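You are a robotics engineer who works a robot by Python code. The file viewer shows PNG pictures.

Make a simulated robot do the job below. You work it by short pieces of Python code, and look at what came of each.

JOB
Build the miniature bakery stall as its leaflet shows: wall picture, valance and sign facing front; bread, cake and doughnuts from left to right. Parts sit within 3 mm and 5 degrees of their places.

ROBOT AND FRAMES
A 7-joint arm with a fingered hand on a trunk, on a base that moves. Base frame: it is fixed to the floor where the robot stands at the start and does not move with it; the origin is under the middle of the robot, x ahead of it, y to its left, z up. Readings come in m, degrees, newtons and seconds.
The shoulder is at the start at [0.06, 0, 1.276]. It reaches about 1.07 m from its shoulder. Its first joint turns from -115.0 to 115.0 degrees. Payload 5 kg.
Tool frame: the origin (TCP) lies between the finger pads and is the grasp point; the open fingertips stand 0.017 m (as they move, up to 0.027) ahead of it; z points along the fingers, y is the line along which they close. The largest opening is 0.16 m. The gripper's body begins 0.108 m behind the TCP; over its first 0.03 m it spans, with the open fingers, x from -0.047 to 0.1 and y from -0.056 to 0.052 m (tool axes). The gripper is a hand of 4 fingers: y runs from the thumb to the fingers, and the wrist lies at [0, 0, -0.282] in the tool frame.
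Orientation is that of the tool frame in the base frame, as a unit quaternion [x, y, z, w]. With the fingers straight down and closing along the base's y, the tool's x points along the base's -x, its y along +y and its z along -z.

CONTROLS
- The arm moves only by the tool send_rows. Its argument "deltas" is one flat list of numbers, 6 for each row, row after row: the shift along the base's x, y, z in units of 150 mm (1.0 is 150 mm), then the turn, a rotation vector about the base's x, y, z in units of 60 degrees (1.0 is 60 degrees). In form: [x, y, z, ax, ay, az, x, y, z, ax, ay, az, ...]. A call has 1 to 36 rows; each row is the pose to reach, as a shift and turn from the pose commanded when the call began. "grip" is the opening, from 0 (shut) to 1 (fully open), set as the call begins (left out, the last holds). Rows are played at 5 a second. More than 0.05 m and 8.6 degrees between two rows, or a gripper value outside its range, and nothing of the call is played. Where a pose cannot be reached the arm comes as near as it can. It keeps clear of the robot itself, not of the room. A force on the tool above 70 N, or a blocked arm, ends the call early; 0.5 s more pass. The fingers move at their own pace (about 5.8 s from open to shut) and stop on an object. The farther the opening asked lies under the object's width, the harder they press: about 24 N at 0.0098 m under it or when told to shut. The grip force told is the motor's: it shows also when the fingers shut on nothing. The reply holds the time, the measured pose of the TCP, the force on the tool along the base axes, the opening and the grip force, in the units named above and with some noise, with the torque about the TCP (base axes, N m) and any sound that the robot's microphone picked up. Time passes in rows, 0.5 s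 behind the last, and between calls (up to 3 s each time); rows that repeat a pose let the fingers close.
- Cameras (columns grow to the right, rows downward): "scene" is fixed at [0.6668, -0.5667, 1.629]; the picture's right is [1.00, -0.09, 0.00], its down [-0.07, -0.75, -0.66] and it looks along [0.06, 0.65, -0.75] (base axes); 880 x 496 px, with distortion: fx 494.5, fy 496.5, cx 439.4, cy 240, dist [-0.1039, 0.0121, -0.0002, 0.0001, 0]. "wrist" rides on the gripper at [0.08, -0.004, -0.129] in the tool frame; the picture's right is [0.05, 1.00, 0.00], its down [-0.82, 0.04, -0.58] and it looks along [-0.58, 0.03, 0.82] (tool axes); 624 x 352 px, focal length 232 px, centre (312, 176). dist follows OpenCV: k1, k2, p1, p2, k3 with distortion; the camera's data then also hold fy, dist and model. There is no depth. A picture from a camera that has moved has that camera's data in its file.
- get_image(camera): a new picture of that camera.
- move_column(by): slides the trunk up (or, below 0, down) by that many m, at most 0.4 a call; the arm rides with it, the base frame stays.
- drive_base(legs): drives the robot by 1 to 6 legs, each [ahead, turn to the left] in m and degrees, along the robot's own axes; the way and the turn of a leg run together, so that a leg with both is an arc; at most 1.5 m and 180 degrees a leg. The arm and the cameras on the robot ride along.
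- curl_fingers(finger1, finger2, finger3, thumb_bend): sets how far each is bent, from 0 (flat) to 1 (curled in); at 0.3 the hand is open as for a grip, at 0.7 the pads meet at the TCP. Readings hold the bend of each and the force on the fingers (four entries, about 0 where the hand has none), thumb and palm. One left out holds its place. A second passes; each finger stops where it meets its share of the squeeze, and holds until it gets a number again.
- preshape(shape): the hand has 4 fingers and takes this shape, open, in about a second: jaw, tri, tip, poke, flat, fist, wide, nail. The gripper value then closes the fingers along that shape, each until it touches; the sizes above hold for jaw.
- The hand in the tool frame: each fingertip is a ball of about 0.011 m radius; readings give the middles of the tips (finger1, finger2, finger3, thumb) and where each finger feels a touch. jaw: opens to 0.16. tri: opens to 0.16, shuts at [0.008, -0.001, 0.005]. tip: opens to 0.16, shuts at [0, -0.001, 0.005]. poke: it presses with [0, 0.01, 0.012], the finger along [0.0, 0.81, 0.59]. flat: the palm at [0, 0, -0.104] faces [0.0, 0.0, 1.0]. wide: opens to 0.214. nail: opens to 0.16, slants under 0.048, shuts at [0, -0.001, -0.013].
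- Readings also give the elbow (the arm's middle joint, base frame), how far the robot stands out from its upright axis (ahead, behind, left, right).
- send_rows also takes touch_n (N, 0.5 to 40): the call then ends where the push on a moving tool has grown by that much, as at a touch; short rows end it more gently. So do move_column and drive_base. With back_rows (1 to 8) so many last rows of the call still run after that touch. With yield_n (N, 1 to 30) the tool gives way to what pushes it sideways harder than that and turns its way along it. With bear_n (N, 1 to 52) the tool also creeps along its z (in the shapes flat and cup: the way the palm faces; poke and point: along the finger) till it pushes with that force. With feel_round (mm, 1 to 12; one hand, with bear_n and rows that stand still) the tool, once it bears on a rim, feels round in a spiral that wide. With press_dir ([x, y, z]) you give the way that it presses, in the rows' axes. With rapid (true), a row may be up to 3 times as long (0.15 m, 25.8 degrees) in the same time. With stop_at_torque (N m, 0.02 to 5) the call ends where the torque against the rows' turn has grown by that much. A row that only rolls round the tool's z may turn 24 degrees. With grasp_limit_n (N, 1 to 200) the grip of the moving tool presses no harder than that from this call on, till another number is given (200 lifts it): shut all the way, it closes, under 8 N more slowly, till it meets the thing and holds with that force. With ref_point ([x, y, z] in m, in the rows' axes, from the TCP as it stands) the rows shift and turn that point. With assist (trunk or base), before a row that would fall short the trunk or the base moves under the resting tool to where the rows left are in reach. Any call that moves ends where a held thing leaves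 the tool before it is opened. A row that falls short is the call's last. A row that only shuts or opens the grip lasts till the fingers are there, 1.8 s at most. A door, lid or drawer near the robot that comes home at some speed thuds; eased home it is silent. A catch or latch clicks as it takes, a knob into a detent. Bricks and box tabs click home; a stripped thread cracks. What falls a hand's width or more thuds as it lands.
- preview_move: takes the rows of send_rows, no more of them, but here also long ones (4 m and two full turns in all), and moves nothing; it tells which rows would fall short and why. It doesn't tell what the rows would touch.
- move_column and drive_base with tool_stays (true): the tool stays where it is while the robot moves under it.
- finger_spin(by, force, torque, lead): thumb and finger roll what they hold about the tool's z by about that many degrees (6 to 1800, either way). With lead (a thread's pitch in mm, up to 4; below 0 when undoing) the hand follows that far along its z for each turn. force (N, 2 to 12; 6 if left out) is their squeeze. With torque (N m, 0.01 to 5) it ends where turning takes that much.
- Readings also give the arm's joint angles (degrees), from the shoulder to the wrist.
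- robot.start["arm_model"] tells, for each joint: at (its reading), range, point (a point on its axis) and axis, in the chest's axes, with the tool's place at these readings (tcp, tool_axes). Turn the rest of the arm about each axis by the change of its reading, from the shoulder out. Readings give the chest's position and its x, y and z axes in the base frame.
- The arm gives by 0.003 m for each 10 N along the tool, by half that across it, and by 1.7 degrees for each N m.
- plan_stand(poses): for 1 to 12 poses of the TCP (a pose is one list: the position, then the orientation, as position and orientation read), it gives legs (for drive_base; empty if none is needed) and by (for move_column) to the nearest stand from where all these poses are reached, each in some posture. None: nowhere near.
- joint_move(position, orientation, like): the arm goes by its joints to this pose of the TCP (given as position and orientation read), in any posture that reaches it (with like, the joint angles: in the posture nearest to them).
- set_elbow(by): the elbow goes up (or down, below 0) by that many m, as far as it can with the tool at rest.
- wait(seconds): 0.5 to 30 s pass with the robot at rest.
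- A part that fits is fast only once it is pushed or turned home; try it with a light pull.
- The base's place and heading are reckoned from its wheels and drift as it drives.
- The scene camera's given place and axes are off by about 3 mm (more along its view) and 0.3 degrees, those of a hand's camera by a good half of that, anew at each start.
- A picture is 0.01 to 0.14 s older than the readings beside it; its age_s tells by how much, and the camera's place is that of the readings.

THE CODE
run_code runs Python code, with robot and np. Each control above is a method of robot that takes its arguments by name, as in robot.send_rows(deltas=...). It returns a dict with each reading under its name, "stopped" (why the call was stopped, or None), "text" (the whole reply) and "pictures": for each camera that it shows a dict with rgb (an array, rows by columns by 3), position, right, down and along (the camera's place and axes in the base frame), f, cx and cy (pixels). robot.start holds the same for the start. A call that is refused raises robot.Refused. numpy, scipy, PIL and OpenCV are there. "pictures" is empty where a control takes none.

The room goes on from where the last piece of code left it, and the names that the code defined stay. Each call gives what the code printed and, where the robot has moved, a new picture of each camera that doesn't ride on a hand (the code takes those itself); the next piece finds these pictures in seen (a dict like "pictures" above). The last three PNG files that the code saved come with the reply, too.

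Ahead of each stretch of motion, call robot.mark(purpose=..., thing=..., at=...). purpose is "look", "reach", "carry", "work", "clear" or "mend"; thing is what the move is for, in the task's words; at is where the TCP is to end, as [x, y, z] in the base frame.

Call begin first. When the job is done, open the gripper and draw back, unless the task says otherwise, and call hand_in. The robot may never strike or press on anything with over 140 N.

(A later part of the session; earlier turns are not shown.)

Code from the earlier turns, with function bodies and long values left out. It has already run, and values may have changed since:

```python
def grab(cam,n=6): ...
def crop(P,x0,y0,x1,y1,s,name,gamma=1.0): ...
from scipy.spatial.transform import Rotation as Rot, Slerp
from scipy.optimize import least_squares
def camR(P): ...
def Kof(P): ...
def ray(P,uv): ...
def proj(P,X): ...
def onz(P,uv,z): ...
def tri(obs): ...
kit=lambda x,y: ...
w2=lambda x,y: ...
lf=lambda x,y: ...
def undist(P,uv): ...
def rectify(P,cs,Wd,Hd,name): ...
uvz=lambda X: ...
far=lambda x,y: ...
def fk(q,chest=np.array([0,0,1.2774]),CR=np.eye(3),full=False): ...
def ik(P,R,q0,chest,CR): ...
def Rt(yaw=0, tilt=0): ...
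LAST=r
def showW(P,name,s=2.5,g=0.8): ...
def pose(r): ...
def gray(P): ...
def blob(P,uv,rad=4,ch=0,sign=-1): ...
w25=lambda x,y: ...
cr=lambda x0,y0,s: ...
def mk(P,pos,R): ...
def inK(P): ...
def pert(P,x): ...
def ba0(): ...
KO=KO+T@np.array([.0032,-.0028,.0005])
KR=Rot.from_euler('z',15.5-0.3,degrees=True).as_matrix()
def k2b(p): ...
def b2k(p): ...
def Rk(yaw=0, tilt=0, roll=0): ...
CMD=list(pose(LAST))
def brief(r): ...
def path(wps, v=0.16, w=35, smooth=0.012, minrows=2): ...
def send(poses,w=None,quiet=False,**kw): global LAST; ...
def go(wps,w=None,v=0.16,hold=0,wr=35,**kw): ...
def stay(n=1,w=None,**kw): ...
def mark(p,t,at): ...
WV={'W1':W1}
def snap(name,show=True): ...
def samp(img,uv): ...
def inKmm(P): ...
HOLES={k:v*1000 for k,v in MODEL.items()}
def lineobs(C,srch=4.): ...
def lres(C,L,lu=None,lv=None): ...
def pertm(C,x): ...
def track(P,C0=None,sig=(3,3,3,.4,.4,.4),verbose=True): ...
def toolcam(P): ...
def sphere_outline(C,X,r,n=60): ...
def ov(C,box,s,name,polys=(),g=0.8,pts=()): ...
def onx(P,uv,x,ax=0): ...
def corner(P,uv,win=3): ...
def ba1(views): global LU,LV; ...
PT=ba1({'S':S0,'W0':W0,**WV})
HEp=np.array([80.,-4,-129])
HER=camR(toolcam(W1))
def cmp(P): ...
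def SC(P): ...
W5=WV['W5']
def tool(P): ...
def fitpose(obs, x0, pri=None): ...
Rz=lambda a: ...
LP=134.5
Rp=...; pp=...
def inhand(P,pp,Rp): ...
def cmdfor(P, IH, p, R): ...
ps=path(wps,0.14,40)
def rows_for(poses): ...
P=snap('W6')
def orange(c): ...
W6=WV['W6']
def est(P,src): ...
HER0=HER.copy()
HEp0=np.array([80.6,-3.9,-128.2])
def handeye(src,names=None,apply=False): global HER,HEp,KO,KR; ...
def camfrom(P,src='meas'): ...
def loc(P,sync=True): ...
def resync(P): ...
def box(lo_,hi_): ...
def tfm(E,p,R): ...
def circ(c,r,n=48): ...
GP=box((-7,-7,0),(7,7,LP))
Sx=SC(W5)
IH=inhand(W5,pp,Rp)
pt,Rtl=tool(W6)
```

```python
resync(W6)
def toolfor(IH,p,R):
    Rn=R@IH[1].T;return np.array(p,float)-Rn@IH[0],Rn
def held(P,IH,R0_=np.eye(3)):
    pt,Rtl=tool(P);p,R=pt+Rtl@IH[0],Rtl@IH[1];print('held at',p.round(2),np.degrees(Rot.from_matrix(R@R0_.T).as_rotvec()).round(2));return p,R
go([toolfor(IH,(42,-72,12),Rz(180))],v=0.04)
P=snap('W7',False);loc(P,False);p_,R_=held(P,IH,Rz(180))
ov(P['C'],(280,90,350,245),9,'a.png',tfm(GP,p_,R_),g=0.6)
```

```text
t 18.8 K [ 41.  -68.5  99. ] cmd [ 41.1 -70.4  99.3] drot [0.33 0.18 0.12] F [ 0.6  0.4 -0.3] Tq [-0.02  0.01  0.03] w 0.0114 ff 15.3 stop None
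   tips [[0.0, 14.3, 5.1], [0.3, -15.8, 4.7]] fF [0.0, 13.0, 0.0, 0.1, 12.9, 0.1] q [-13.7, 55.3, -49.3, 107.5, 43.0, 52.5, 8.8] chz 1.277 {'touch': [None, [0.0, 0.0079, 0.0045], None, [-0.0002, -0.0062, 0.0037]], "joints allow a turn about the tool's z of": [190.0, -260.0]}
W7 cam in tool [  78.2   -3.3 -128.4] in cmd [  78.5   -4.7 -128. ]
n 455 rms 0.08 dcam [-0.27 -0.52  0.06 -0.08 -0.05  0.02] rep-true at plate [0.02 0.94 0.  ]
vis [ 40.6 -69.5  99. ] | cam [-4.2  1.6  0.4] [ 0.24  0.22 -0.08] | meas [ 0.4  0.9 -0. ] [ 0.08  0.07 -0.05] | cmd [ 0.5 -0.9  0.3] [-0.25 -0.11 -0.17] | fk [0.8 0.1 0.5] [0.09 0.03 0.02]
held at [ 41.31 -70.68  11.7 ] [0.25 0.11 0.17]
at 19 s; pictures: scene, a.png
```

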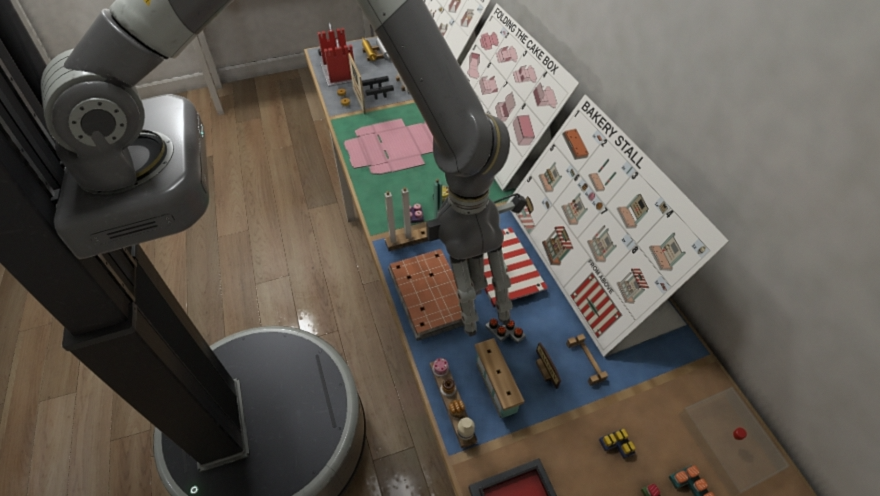

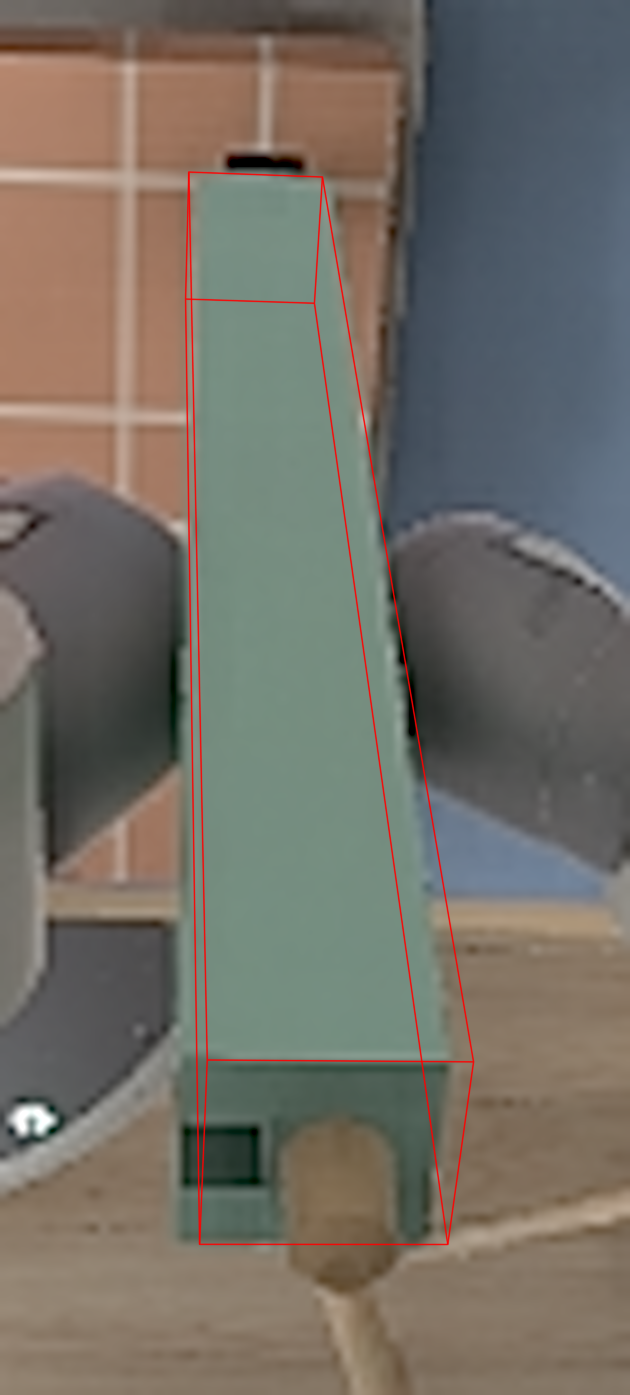

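```python
def edgefit(Cs,edges,p,R,pri=None,srch=(4,2,1.5),step=1.5,mask=None,verbose=True,Rref=np.eye(3),thr=6):
    # Cs: cam or list of cams; edges: list (per cam) of model segments
    if isinstance(Cs,dict): Cs=[Cs];edges=[edges]
    p=np.array(p,float)
    for sr in srch:
        ob=[]
        for C,Es in zip(Cs,edges):
            H_,W_=C['fl'].shape[:2]
            for e in Es:
                e=np.array(e,float);uv=proj(C,e@R.T+p);L=np.linalg.norm(uv[1]-uv[0]);n=max(1,int(L/step))
                m=min(.45,1.5/max(L,1e-6));t=np.linspace(m,1-m,n) if n>1 else np.array([.5]);M=e[0]+np.outer(t,e[1]-e[0]);q=proj(C,M@R.T+p)
                d=(uv[1]-uv[0])/L;nn=np.array([-d[1],d[0]]);offs=np.arange(-sr-.75,sr+.76,.125)
                col=samp(C['fl'],q[:,None,:]+offs[None,:,None]*nn)
                dg=col[:,8:]-col[:,:-8];lum=dg@[.3,.59,.11];g=np.sqrt(lum**2+.25*((dg-lum[...,None])**2).sum(-1));o2=offs[4:-4]
                gw=g*np.exp(-.5*(o2/(sr*1.0))**2);j=gw.argmax(1)
                oo=np.zeros(n);ok=np.zeros(n,bool)
                for i in range(n):
                    a,b=max(0,j[i]-4),min(len(o2),j[i]+5);jj=a+g[i,a:b].argmax()
                    a,b=max(0,jj-8),min(len(o2),jj+9);w=np.clip(g[i,a:b]-.6*g[i,jj],0,None);oo[i]=w@o2[a:b]/max(w.sum(),1e-9)
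                    ok[i]=g[i,jj]>thr and 2<q[i,0]<W_-3 and 2<q[i,1]<H_-3
                if ok.any(): ob.append((C,M[ok],(q+oo[:,None]*nn)[ok],nn,1/np.sqrt(max(1,ok.sum()/4))))
        def f(x):
            R2=Rot.from_rotvec(np.radians(x[3:])).as_matrix()@R;p2=p+x[:3]
            r=[]
            for C,M,q,nn,w in ob:
                e=((proj(C,M@R2.T+p2)-q)@nn)/.3;r.append(w*np.sign(e)*np.sqrt(np.log1p(e*e)))
            if pri: r.append(np.atleast_1d(pri(p2,R2)))
            r.append(x/30);return np.concatenate(r)
        s=least_squares(f,np.zeros(6));x=s.x;p=p+x[:3];R=Rot.from_rotvec(np.radians(x[3:])).as_matrix()@R
    if verbose: print('edgefit',p.round(2),np.degrees(Rot.from_matrix(R@Rref.T).as_rotvec()).round(2),'sd',np.sqrt(np.diag(np.linalg.pinv(s.jac.T@s.jac))).round(2),'res',[round(float(np.median((proj(C,M@R.T+p)-q)@nn)),1) for C,M,q,nn,w in ob][:24])
    return p,R
def postedges(h,L,s=-1): return [[(s*h,-h,0),(s*h,h,0)],[(s*h,-h,0),(s*h,-h,60)],[(s*h,h,0),(s*h,h,60)],[(s*h,-h,100),(s*h,-h,L)],[(s*h,h,100),(s*h,h,L)],[(s*h,-h,L),(s*h,h,L)],[(-s*h,-h,L),(-s*h,-2.5,L)],[(-h,h,L),(h,h,L)],[(-h,-h,L),(h,-h,L)]]
def grippri(P,IH,gp,sd=(.15,.5,.15)):
    pt,Rtl=tool(P);g0=IH[0]+IH[1]@np.array(gp,float)
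    return lambda p,R:(Rtl.T@(p+R@np.array(gp,float)-pt)-g0)/np.array(sd)
c=cr(280,90,9)
p_,R_=fitpose([(P['C'],m,c(*uv)) for m,uv in [((-7,-7,LP),(178,1060)),((-7,7,LP),(448,1062)),((7,-7,LP),(176,1240)),((7,7,LP),(428,1243)),((-7,-7,0),(195,172)),((-7,7,0),(328,177))]],(p_,R_),grippri(P,IH,(0,0,82)))
p_,R_=edgefit(P['C'],postedges(7,LP),p_,R_,grippri(P,IH,(0,0,82)),srch=(2,1.5),Rref=Rz(180))
ov(P['C'],(280,90,350,245),9,'a.png',tfm(GP,p_,R_),g=0.6)
IH=inhand(P,p_,R_);resync(P)
mark('work','right green back post',toolfor(IH,(42,-72,0),Rz(180))[0])
r=go([toolfor(IH,(42,-72,10),Rz(180))+(0.01,),toolfor(IH,(42,-72,-2),Rz(180))+(0.015,)],touch_n=4)
P=snap('W8',False);loc(P,False);p_,R_=held(P,IH,Rz(180))
ov(P['C'],(280,90,350,245),9,'b.png',tfm(GP,p_,R_),g=0.6)
```

```text
fit pos [ 41.3  -71.47  11.68] rot [-0.89  0.01  0.75] rms px 0.15 sd [0.16 0.17 0.12 0.08 0.09 0.4 ]
edgefit [ 41.58 -71.34  11.64] [-0.56 -0.02  0.58] sd [0.16 0.2  0.12 0.09 0.09 0.64] res [0.0, -0.3, 0.2, -0.5, 0.2, -0.1, 0.1, 0.0, -0.0]
t 20.7 K [ 40.4 -70.2  86.1] cmd [ 41.  -71.   85.4] drot [-0.04 -0.14  0.07] F [ 0.2 -0.1  0.6] Tq [-0.04 -0.01  0.01] w 0.0114 ff 14.7 stop None
   tips [[0.0, 14.3, 5.1], [0.3, -15.8, 4.7]] fF [0.0, 13.2, 0.1, 0.0, 13.1, 0.1] q [-12.5, 56.4, -48.0, 107.2, 44.7, 51.6, 8.3] chz 1.277 {'touch': [None, [0.0001, 0.0076, 0.0053], None, [-0.0007, -0.006, 0.0038]], "joints allow a turn about the tool's z of": [190.0, -260.0]}
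W8 cam in tool [  77.7   -4.3 -128.6] in cmd [  76.7   -5.3 -129.5]
n 417 rms 0.074 dcam [ 0.08  0.04  0.31 -0.11 -0.   -0.01] rep-true at plate [-0.02  0.3   0.  ]
vis [ 40.1 -70.3  86.3] | cam [-5.   1.9  0.5] [ 0.3   0.23 -0.11] | meas [ 0.3  0.1 -0.2] [ 0.11 -0.   -0.  ] | cmd [ 1.  -0.7 -0.9] [ 0.16  0.14 -0.08] | fk [ 0.4 -0.1  0.1] [0.1  0.   0.02]
held at [ 41.25 -71.55  -1.05] [-0.16 -0.14  0.08]
at 21 s; pictures: scene, a.png, b.png
```

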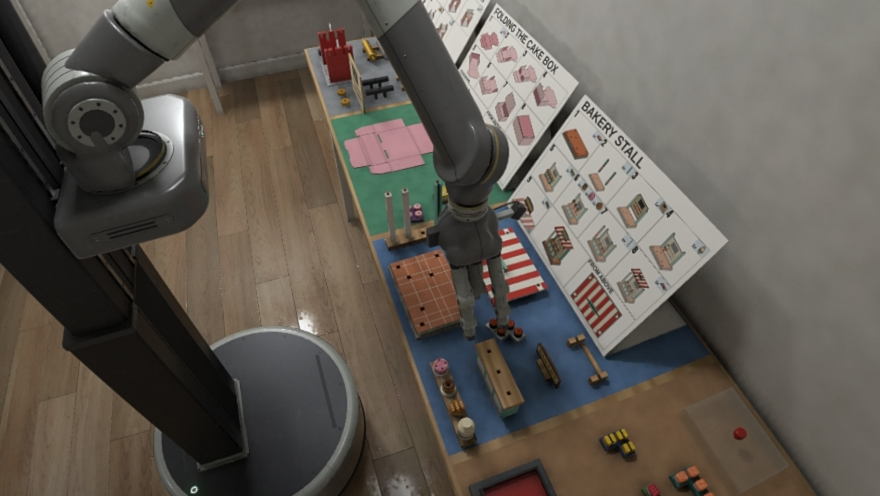

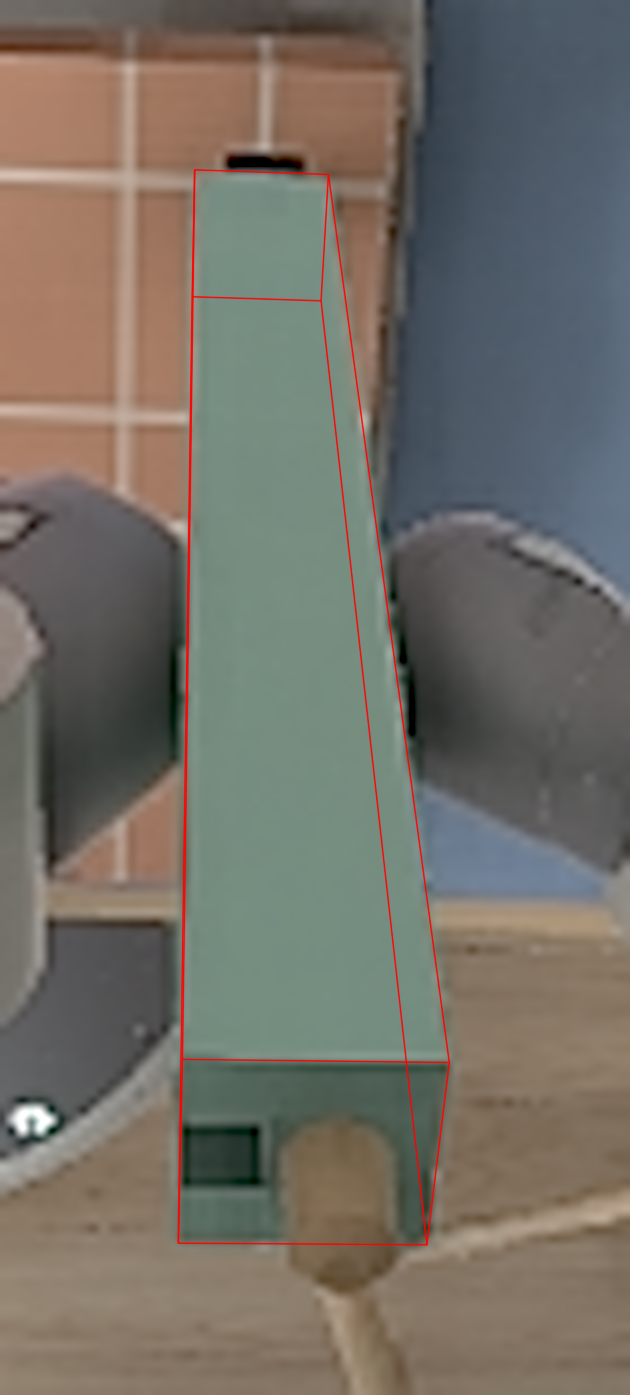

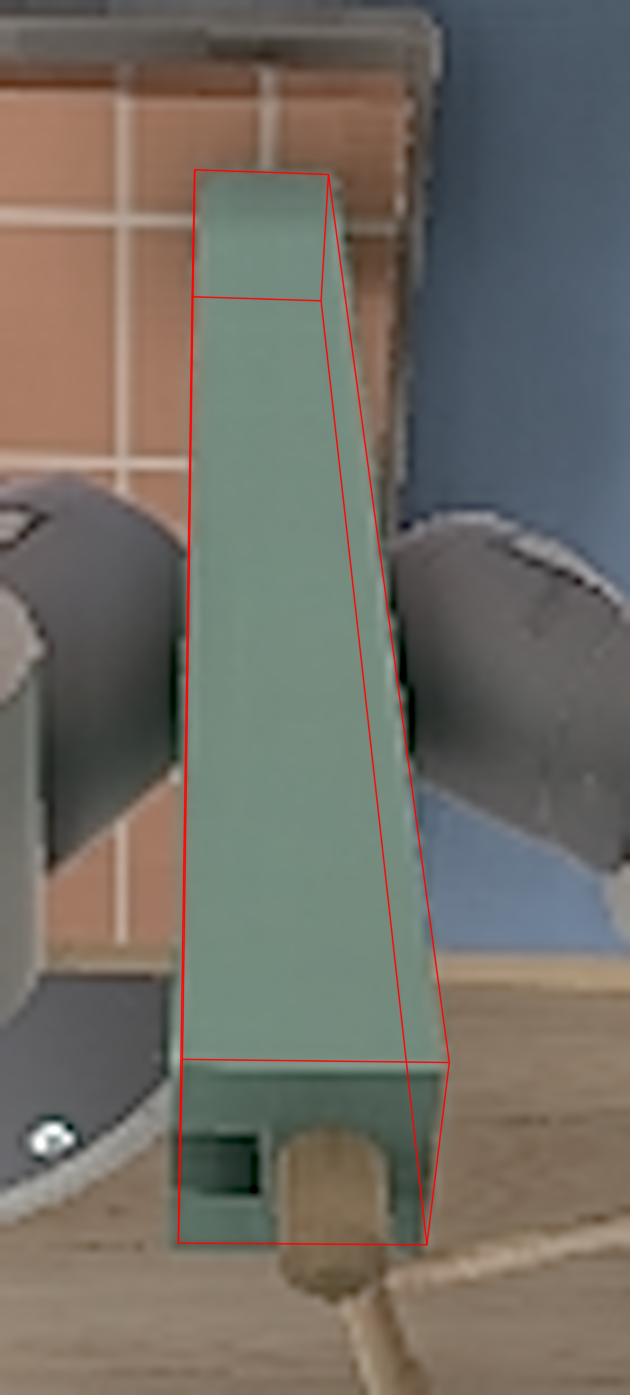

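```python
def cur(): return b2k(CMD[0])
r=go([(cur()+[0.4,0,-5],None,0.008)],touch_n=7)
print(r['text'][:400])
P=snap('W9',False);loc(P,False);p_,R_=held(P,IH,Rz(180))
p_,R_=edgefit(P['C'],postedges(7,LP),(42,-72,0),Rz(180),lambda p,R:(p-[42,-72,0])/[.3,.5,3],Rref=Rz(180))
ov(P['C'],(280,90,350,255),9,'b.png',tfm(GP,p_,R_),g=0.6)
```

```text
t 22.3 K [ 41.5 -70.3  86.5] cmd [ 41.4 -71.   80.4] drot [-0.04 -0.14  0.07] F [-1.  -0.3  2.4] Tq [-0.01  0.    0.01] w 0.0117 ff 15.2 stop stopped in row 5: the force on the tool changed by as much as was asked; the commanded pose now lies on the row's line, as far along as the tool got
   tips [[0.0, 14.3, 5.1], [0.3, -15.8, 4.7]] fF [0.1, 14.3, 0.1, 0.1, 14.1, 0.0] q [-12.3, 56.5, -48.0, 106.9, 44.5, 51.7, 8.5] chz 1.277 {'touch': [None, [-0.0004, 0.0087, 0.0049], None, [0.0, -0.0065, 0.0037]], "joints allow a turn about the tool's z of": [190.0, -260.0], 'stopped in row 5': "the force on the tool changed by as much as was asked; the commanded pose now lies on the row's line, as far along as the tool got"}
t: 22.3
position: [0.7605, -0.0604, 0.9284]
orientation: [0.991, 0.13, 0.0, 0.016]
force: [-0.9, -0.6, 2.4]
wrist_torque: [-0.01, 0.0, 0.01]
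gripper_width: 0.0117
finger_force: 15.2
shape: tip
bend: [0.26, 0.68, 0.27, 0.68]
finger forces: [0.1, 14.3, 0.1, 0.1, 14.1, 0.0]
fingertips: [[0.0289, 0.0955, 0.0045], [0.0, 0.0143, 0.0051], [-0.0302, 0.0948, 0.0041], [0.0003, -0.0158, 0.0047]]
touch: [-, [
W9 cam in tool [  80.7   -3.9 -127.9] in cmd [  80.3   -4.1 -128.1]
n 408 rms 0.08 dcam [ 0.57  0.32 -0.28 -0.03 -0.08  0.04] rep-true at plate [-1.08  0.06 -0.  ]
vis [ 41.8 -70.9  85.9] | cam [-2.4  1.9  0.4] [ 0.25  0.21 -0.08] | meas [-0.2  0.6  0.6] [0.07 0.07 0.01] | cmd [-0.2  0.6  0.6] [ 0.11  0.21 -0.06] | fk [-0.4 -1.4  0.7] [-0.01  0.09 -0.09]
held at [ 43.04 -72.11  -1.47] [-0.11 -0.21  0.06]
edgefit [ 42.03 -71.97  -0.1 ] [-0.1   0.92  0.34] sd [0.2  0.17 0.39 0.07 0.15 0.63] res [-0.2, -0.2, 0.2, -0.2, 0.1, -0.0, 0.1, 0.0, 0.1]
at 22 s; pictures: scene, b.png
```

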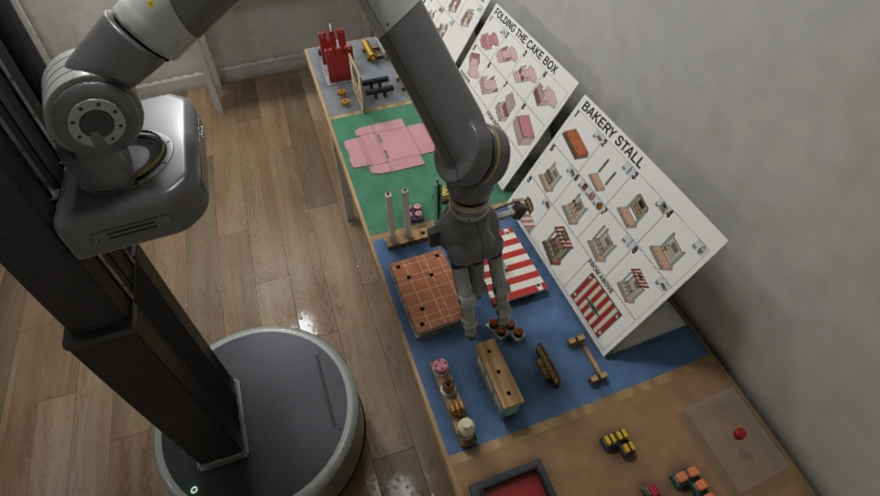

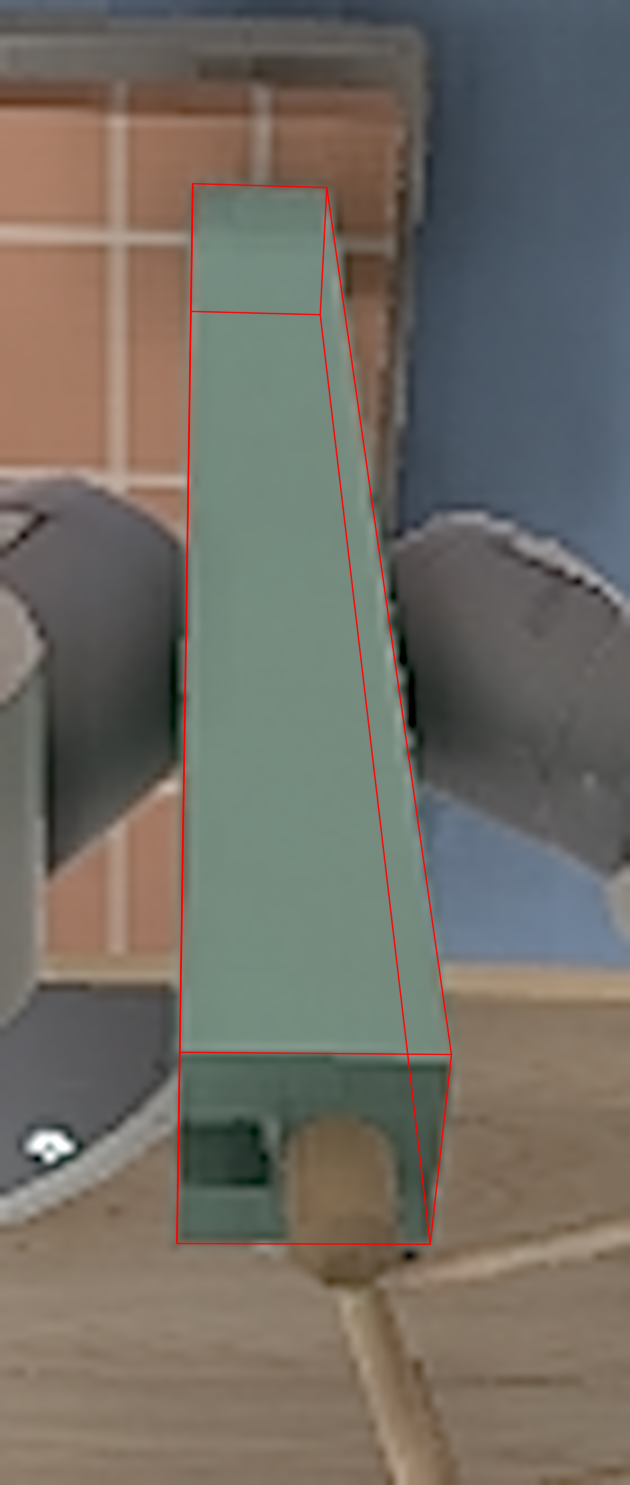

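```python
resync(P);IH=inhand(P,p_,R_)
r=go([(cur()+[-0.8,0,3],None,0.008)],touch_n=5,hold=2)
P=snap('W10',False);loc(P,False);p_,R_=held(P,IH,Rz(180))
p_,R_=edgefit(P['C'],postedges(7,LP),p_,R_,lambda p,R:(p-[42,-72,0])/[.3,.5,3],Rref=Rz(180))
```

```text
t 23.6 K [ 40.8 -71.   87.6] cmd [ 41.  -70.9  88.9] drot [0.07 0.07 0.01] F [ 0.4  0.5 -0.6] Tq [ 0.03 -0.03 -0.01] w 0.0117 ff 15.2 stop None
   tips [[0.0, 14.3, 5.1], [0.3, -15.8, 4.7]] fF [0.0, 14.2, 0.0, 0.0, 14.2, 0.0] q [-12.3, 56.3, -48.0, 107.0, 44.4, 51.8, 8.4] chz 1.277 {'mean force': [0.36, 0.01, 0.18], 'touch': [None, [0.0003, 0.0082, 0.0054], None, [0.0003, -0.0061, 0.0041]], "joints allow a turn about the tool's z of": [190.0, -260.0]}
W10 cam in tool [  79.4   -5.1 -127.7] in cmd [  79.5   -4.9 -126.2]
n 416 rms 0.078 dcam [ 0.3  -0.02  0.04 -0.13  0.    0.02] rep-true at plate [-0.33  0.64 -0.  ]
vis [ 40.9 -71.5  87.4] | cam [-3.7  3.2 -0.2] [ 0.39  0.21 -0.08] | meas [-0.1  0.5  0.1] [ 0.1   0.01 -0.  ] | cmd [0.  0.6 1.5] [ 0.03 -0.07 -0.02] | fk [ 0.4 -0.1  0.2] [ 0.16 -0.01 -0.05]
held at [ 41.09 -72.62   1.44] [-0.14  0.99  0.36]
edgefit [ 42.03 -72.47   1.81] [-0.09  0.51  0.31] sd [0.18 0.17 0.37 0.07 0.13 0.58] res [-0.1, -0.0, 0.2, -0.1, 0.1, 0.0, -0.0, -0.1, 0.1]
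at 24 s; pictures: scene
```

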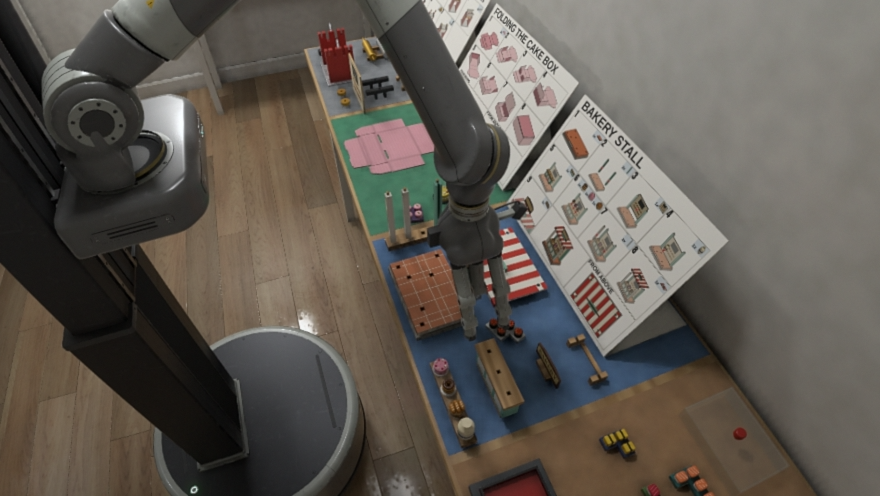

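```python
r=go([(cur()+[-0.4,0.4,-7],None,0.01)],touch_n=8)
mark('clear','right green back post',cur()+[0,0,80])
r=stay(3,w=34)
P=snap('W11',False);loc(P)
BRp,BRR=edgefit(P['C'],postedges(7,LP),(42,-72,0),Rz(180),lambda p,R:(p-[42,-72,0])/[.5,.5,3],Rref=Rz(180))
ov(P['C'],(250,90,380,255),8,'b.png',tfm(GP,BRp,BRR),g=0.6)
print(LAST['fingertips'])
for v in ('W2','W3'):
    edgefit(WV[v]['C'],postedges(7,LP)[3:],(72.8,148,-7.7),Rz(-1.2),lambda p,R:np.r_[(p[2]+7.6)/.1,R[:2,2]/.0005])
```

```text
t 25.4 K [ 40.4 -71.1  84.5] cmd [ 40.6 -70.5  81.9] drot [0.07 0.07 0.01] F [-0.3  0.7  2.4] Tq [ 0.01 -0.01 -0.  ] w 0.0118 ff 14.6 stop stopped in row 6: the force on the tool changed by as much as was asked; the commanded pose now lies on the row's line, as far along as the tool got
   tips [[0.0, 14.3, 5.1], [0.3, -15.8, 4.7]] fF [0.0, 14.8, 0.0, 0.0, 14.8, 0.0] q [-12.2, 56.4, -47.8, 107.1, 44.6, 51.4, 8.3] chz 1.2769 {'touch': [None, [-0.0002, 0.0073, 0.0057], None, [0.0008, -0.0064, 0.003]], "joints allow a turn about the tool's z of": [190.0, -260.0], 'stopped in row 6': "the force on the tool changed by as much as was asked; the commanded pose now lies on the row's line, as far along as the tool got"}
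t 27.2 K [ 40.9 -70.3  85.2] cmd [ 40.4 -71.1  84.5] drot [0.07 0.07 0.01] F [-0.6 -0.3  0.2] Tq [ 0.02 -0.01 -0.01] w 0.034 ff 0.1 stop None
   tips [[-0.3, 26.6, 5.9], [0.3, -29.8, 4.0]] fF [0.0, 0.0, 0.0, 0.0, 0.0, 0.1] q [-12.2, 56.4, -47.7, 107.1, 44.7, 51.4, 8.4] chz 1.277 {'mean force': [-0.05, 0.21, 0.53], "joints allow a turn about the tool's z of": [190.0, -260.0]}
W11 cam in tool [  77.8   -2.8 -127.9] in cmd [  78.5   -3.4 -128.5]
n 434 rms 0.076 dcam [-0.13 -0.37 -0.05 -0.1  -0.05  0.03] rep-true at plate [-0.17  0.9  -0.  ]
vis [ 40.4 -71.1  84.9] | cam [-4.7  1.   0.3] [ 0.33  0.27 -0.01] | meas [0.5 0.7 0.3] [ 0.08  0.07 -0.  ] | cmd [-0.  -0.1 -0.4] [ 0.01 -0.01 -0.02] | fk [0.4 0.1 0.4] [ 0.12  0.03 -0.05]
edgefit [ 41.78 -71.99  -0.26] [ 0.16 -0.43  0.37] sd [0.21 0.18 0.42 0.08 0.14 0.66] res [-0.1, -0.2, 0.2, -0.9, 0.1, -0.1, 0.1, 0.1, 0.1]
[[0.0305, 0.122, -0.0126], [-0.0003, 0.0266, 0.0059], [-0.0308, 0.1258, -0.0146], [0.0003, -0.0298, 0.004]]
edgefit [ 73.03 148.24  -7.61] [-0.  -0.  -0.1] sd [0.2  0.12 0.1  0.03 0.03 1.11] res [-0.1, -0.1, -1.0, 0.0, -0.1, 0.1]
edgefit [ 73.51 148.09  -7.61] [-0.    0.   -1.89] sd [0.2  0.09 0.1  0.03 0.03 0.7 ] res [-0.1, -0.1, -0.2, 0.1, -0.1, 0.0]
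at 27 s; pictures: scene, b.png
```

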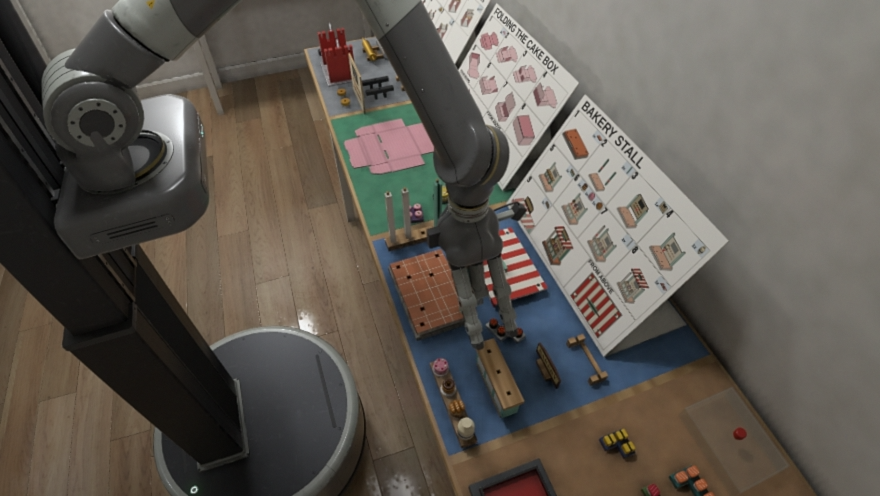

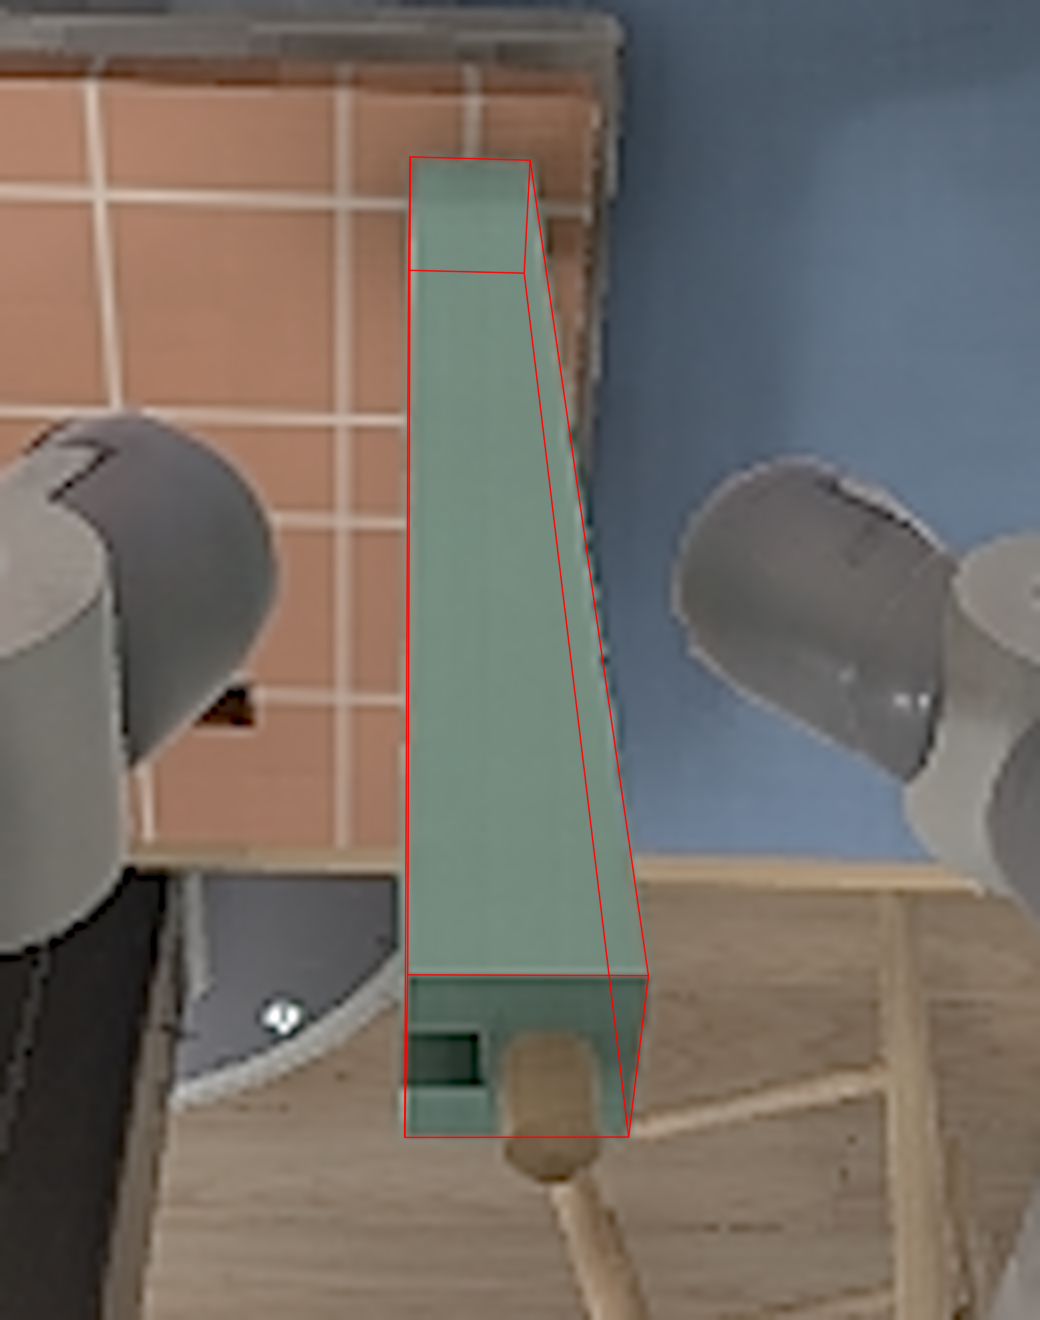

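```python
tgt=np.array([73.0,148.6,80])
mark('reach','left green back post',tgt)
c0=cur()
go([((c0[0],c0[1],158),None,0.12),((c0[0]+1,c0[1]+6,178),None,0.14),((72,140,178),Rk(-181),0.18),((tgt[0],tgt[1],158),None,0.12),(tgt,None,0.1)],w=30)
P=snap('W12');loc(P)
p4,R4=edgefit(P['C'],postedges(7,LP),(73.2,148.1,-7.7),Rz(179),lambda p,R:np.r_[(p[2]+7.6)/.1,R[:2,2]/.0005],Rref=Rz(180))
print(inhand(P,p4+[0,0,82],R4)[0])
```

```text
t 31.1 K [ 73.  147.9  81.5] cmd [ 73.  148.6  80. ] drot [ 0.17 -0.01 -0.07] F [ 0.1 -0.9  0.8] Tq [-0.    0.   -0.01] w 0.0308 ff 0.1 stop None
   tips [[0.3, 26.3, 6.5], [0.2, -27.8, 3.2]] fF [0.0, 0.0, 0.0, 0.0, 0.0, 0.1] q [-37.2, 55.6, -48.0, 110.7, 48.1, 51.6, 29.4] chz 1.2768 {"joints allow a turn about the tool's z of": [170.0, -290.0]}
W12 cam in tool [  79.4   -5.1 -128.7] in cmd [  79.5   -3.9 -130.2]
n 321 rms 0.12 dcam [ 0.56  0.13  0.27 -0.07  0.06 -0.01] rep-true at plate [0.1  0.53 0.  ]
vis [ 72.4 148.7  81.8] | cam [-2.6  2.   0.3] [ 0.31  0.06 -0.1 ] | meas [ 0.6 -0.9 -0.3] [ 0.07 -0.02  0.07] | cmd [ 0.6 -0.1 -1.8] [-0.1  -0.01  0.14] | fk [-0.6  0.5  0.1] [ 0.06 -0.11 -0.05]
edgefit [ 72.81 147.85  -7.6 ] [ 0.01 -0.   -1.28] sd [0.13 0.08 0.1  0.03 0.03 0.58] res [0.1, -0.2, -0.2, 0.0, 0.0, -0.3, 0.2, -0.0, 0.0]
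[0.4337 0.9009 7.4038]
at 31 s; pictures: scene, w.png
```

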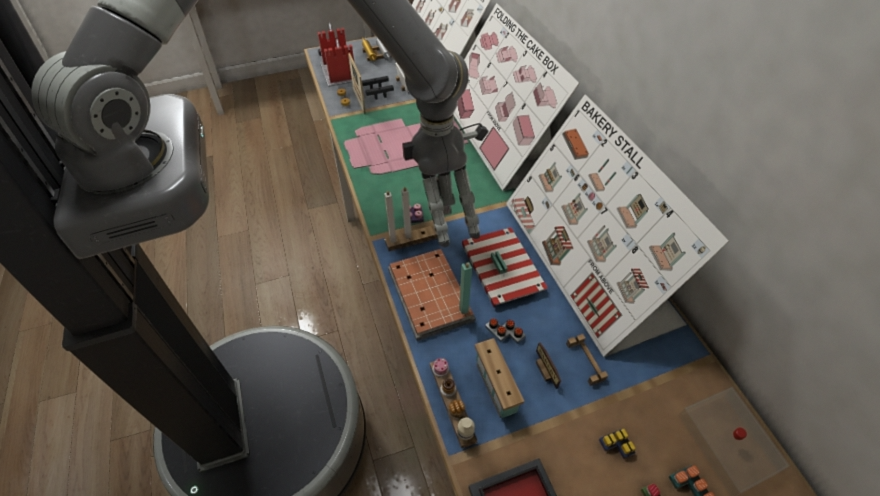

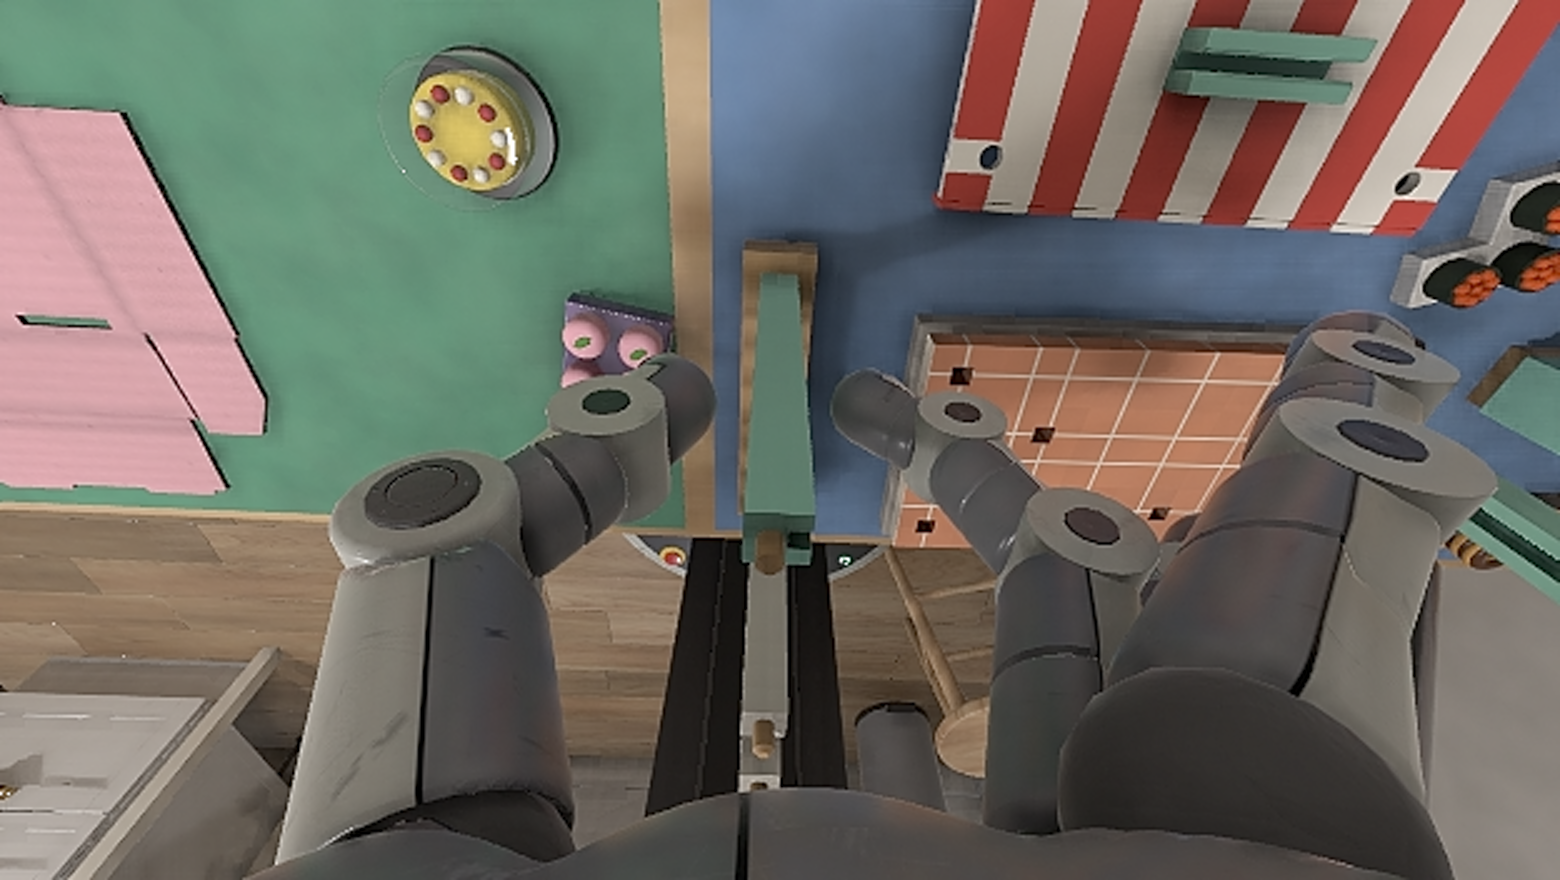

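```python
IH=inhand(P,p4,R4);GPT=(0,0,84)
stay(1,w=0,grasp_limit_n=15)
pc,Rc=toolfor(IH,(42,72,17),Rz(180))
mark('carry','left green back post',pc-[0,0,17])
c0=cur()
go([(c0+[0,0,17],None,0.04),(c0+[-1,-2,32],None,0.08),(pc+[0,0,6],Rc,0.1),(pc,None,0.05)])
P=snap('W13',False);loc(P);p_,R_=held(P,IH,Rz(180))
p_,R_=edgefit(P['C'],postedges(7,LP),p_,R_,grippri(P,IH,GPT,(.3,1,.3)),srch=(7,4,2,1.5),Rref=Rz(180))
ov(P['C'],(270,80,360,255),8,'b.png',tfm(GP,p_,R_),g=0.6)
ov(SC(P),(410,200,470,275),14,'s.png',tfm(GP,p_,R_),g=0.7)
```

```text
t 32.9 K [ 72.8 147.9  81.3] cmd [ 72.4 148.7  81.8] drot [ 0.07 -0.02  0.07] F [-0.2 -1.1  0.4] Tq [-0.04  0.    0.01] w 0.0096 ff 14.7 stop None
   tips [[0.2, 15.3, 5.9], [0.0, -17.0, 3.4]] fF [0.0, 13.8, 0.0, 0.1, 13.2, 0.0] q [-37.3, 55.6, -48.0, 110.8, 48.2, 51.5, 29.4] chz 1.2768 {'mean force': [0.23, -0.09, 0.32], 'touch': [None, [0.0, 0.007, 0.0054], None, [0.0005, -0.0071, 0.0041]], "joints allow a turn about the tool's z of": [170.0, -290.0]}
t 35.3 K [ 41.6  74.6 104.5] cmd [ 41.6  72.9 106.4] drot [-0.05 -0.12 -0.28] F [0.1 0.2 0.3] Tq [0.   0.04 0.01] w 0.0095 ff 14.8 stop None
   tips [[0.2, 15.3, 5.9], [-0.7, -15.6, 4.5]] fF [0.1, 13.5, 0.0, 0.1, 13.2, 0.0] q [-30.8, 51.2, -49.8, 115.6, 46.3, 50.6, 19.6] chz 1.2765 {'touch': [None, [0.0, 0.0068, 0.0056], None, [0.0002, -0.0071, 0.0042]], "joints allow a turn about the tool's z of": [180.0, -280.0]}
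W13 cam in tool [  77.3   -4.5 -128.7] in cmd [  77.1   -5.9 -127. ]
n 445 rms 0.107 dcam [ 1.01 -0.23  0.28 -0.2   0.05  0.04] rep-true at plate [-0.5   1.42 -0.  ]
vis [ 41.5  74.3 104.7] | cam [-5.6  1.7  0.7] [ 0.3   0.11 -0.05] | meas [ 0.1  0.3 -0.1] [ 0.27 -0.1  -0.09] | cmd [ 0.  -1.4  1.7] [0.32 0.02 0.19] | fk [-1.   0.8 -0.1] [ 0.12 -0.    0.02]
held at [41.98 72.92 15.27] [-0.32 -0.02 -0.19]
edgefit [42.23 75.92 15.82] [ 1.28 -0.34 -0.98] sd [0.19 0.2  0.22 0.09 0.11 0.68] res [-0.1, -0.3, 0.2, -0.1, 0.3, 0.1, -0.2, 0.2, -0.3]
at 35 s; pictures: scene, b.png, s.png
```

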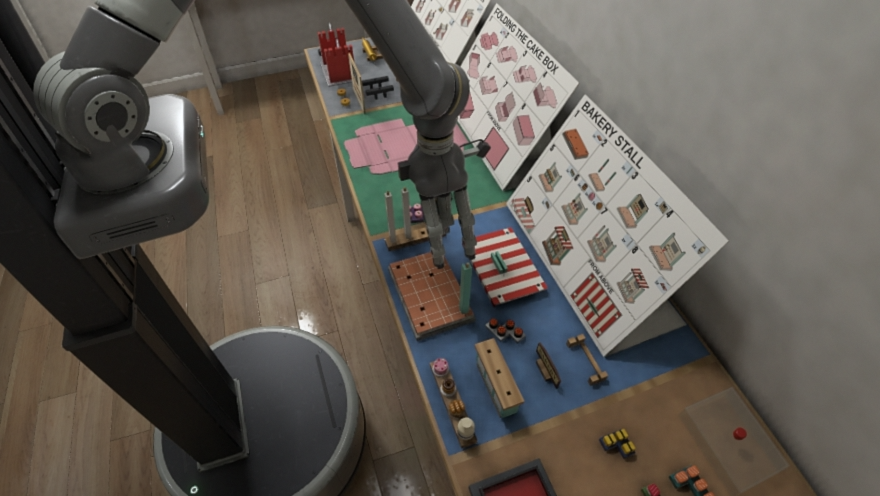

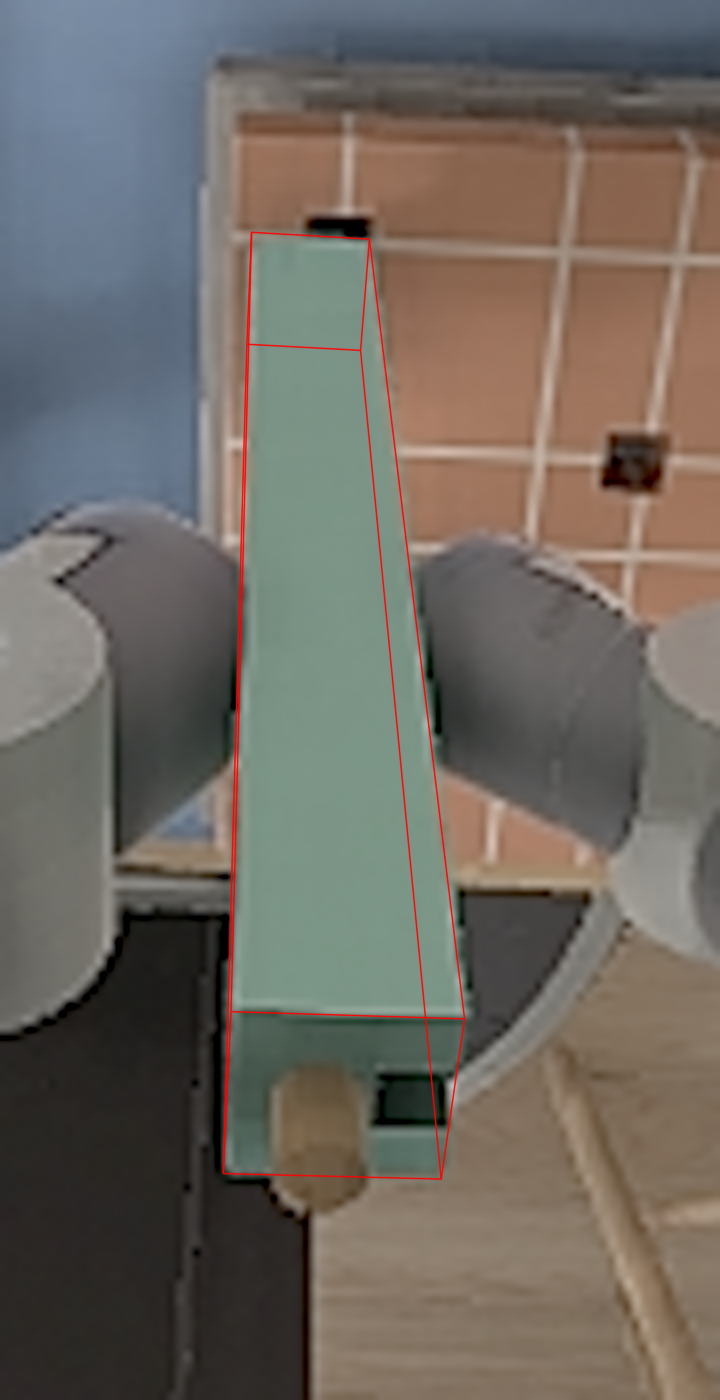

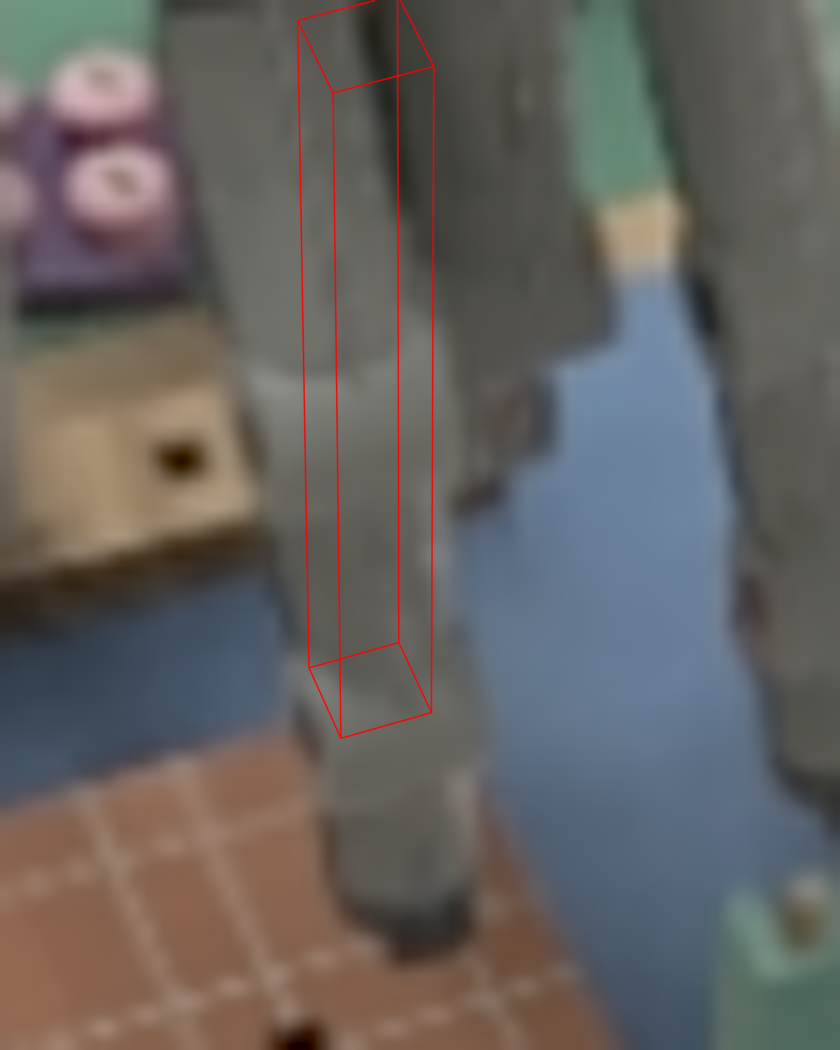

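```python
IH=inhand(P,p_,R_)
mark('work','left green back post',toolfor(IH,(42,72,0),Rz(180))[0])
r=go([toolfor(IH,(42,72,14),Rz(180))+(0.012,),toolfor(IH,(42,72,-5),Rz(180))+(0.015,)],touch_n=5)
P=snap('W14',False);loc(P);p_,R_=held(P,IH,Rz(180))
p_,R_=edgefit(P['C'],postedges(7,LP),p_,R_,grippri(P,IH,GPT,(.3,1,1)),Rref=Rz(180))
ov(P['C'],(270,80,360,255),8,'b.png',tfm(GP,p_,R_),g=0.6)
```

```text
t 37.9 K [43.1 72.9 88.6] cmd [41.8 72.4 83.9] drot [ 0.22 -0.04 -0.04] F [0.3 0.4 2.3] Tq [-0.    0.   -0.03] w 0.0102 ff 14.9 stop stopped in row 10: the force on the tool changed by as much as was asked; the commanded pose now lies on the row's line, as far along as the tool got
   tips [[0.2, 15.3, 5.9], [0.1, -15.5, 2.9]] fF [0.1, 15.1, 0.1, 0.1, 14.7, 0.0] q [-30.2, 53.2, -48.5, 114.8, 47.5, 48.8, 19.2] chz 1.2765 {'touch': [None, [0.0006, 0.0066, 0.0061], None, [-0.0004, -0.0061, 0.0035]], "joints allow a turn about the tool's z of": [180.0, -280.0], 'stopped in row 10': "the force on the tool changed by as much as was asked; the commanded pose now lies on the row's line, as far along as the tool got"}
W14 cam in tool [  78.6   -3.4 -128.7] in cmd [  78.5   -2.9 -128.8]
n 393 rms 0.144 dcam [ 0.67 -0.67  0.16 -0.07  0.12  0.09] rep-true at plate [-0.08  1.36 -0.  ]
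vis [42.2 71.7 88.7] | cam [-3.7  1.9  0.9] [ 0.29  0.12 -0.19] | meas [ 0.9  1.2 -0.1] [ 0.08 -0.17 -0.19] | cmd [ 0.9  1.2 -0.1] [-0.14 -0.13 -0.15] | fk [-0.8  0.4 -0.1] [ 0.06 -0.08  0.  ]
held at [42.21 71.55 -0.18] [0.14 0.13 0.15]
edgefit [42.08 72.19  0.45] [ 0.74  0.27 -0.39] sd [0.19 0.21 0.33 0.09 0.12 0.71] res [-0.0, -0.8, 0.1, -0.0, 0.3, -0.2, 0.2, 0.1, -0.4]
at 38 s; pictures: scene, b.png
```

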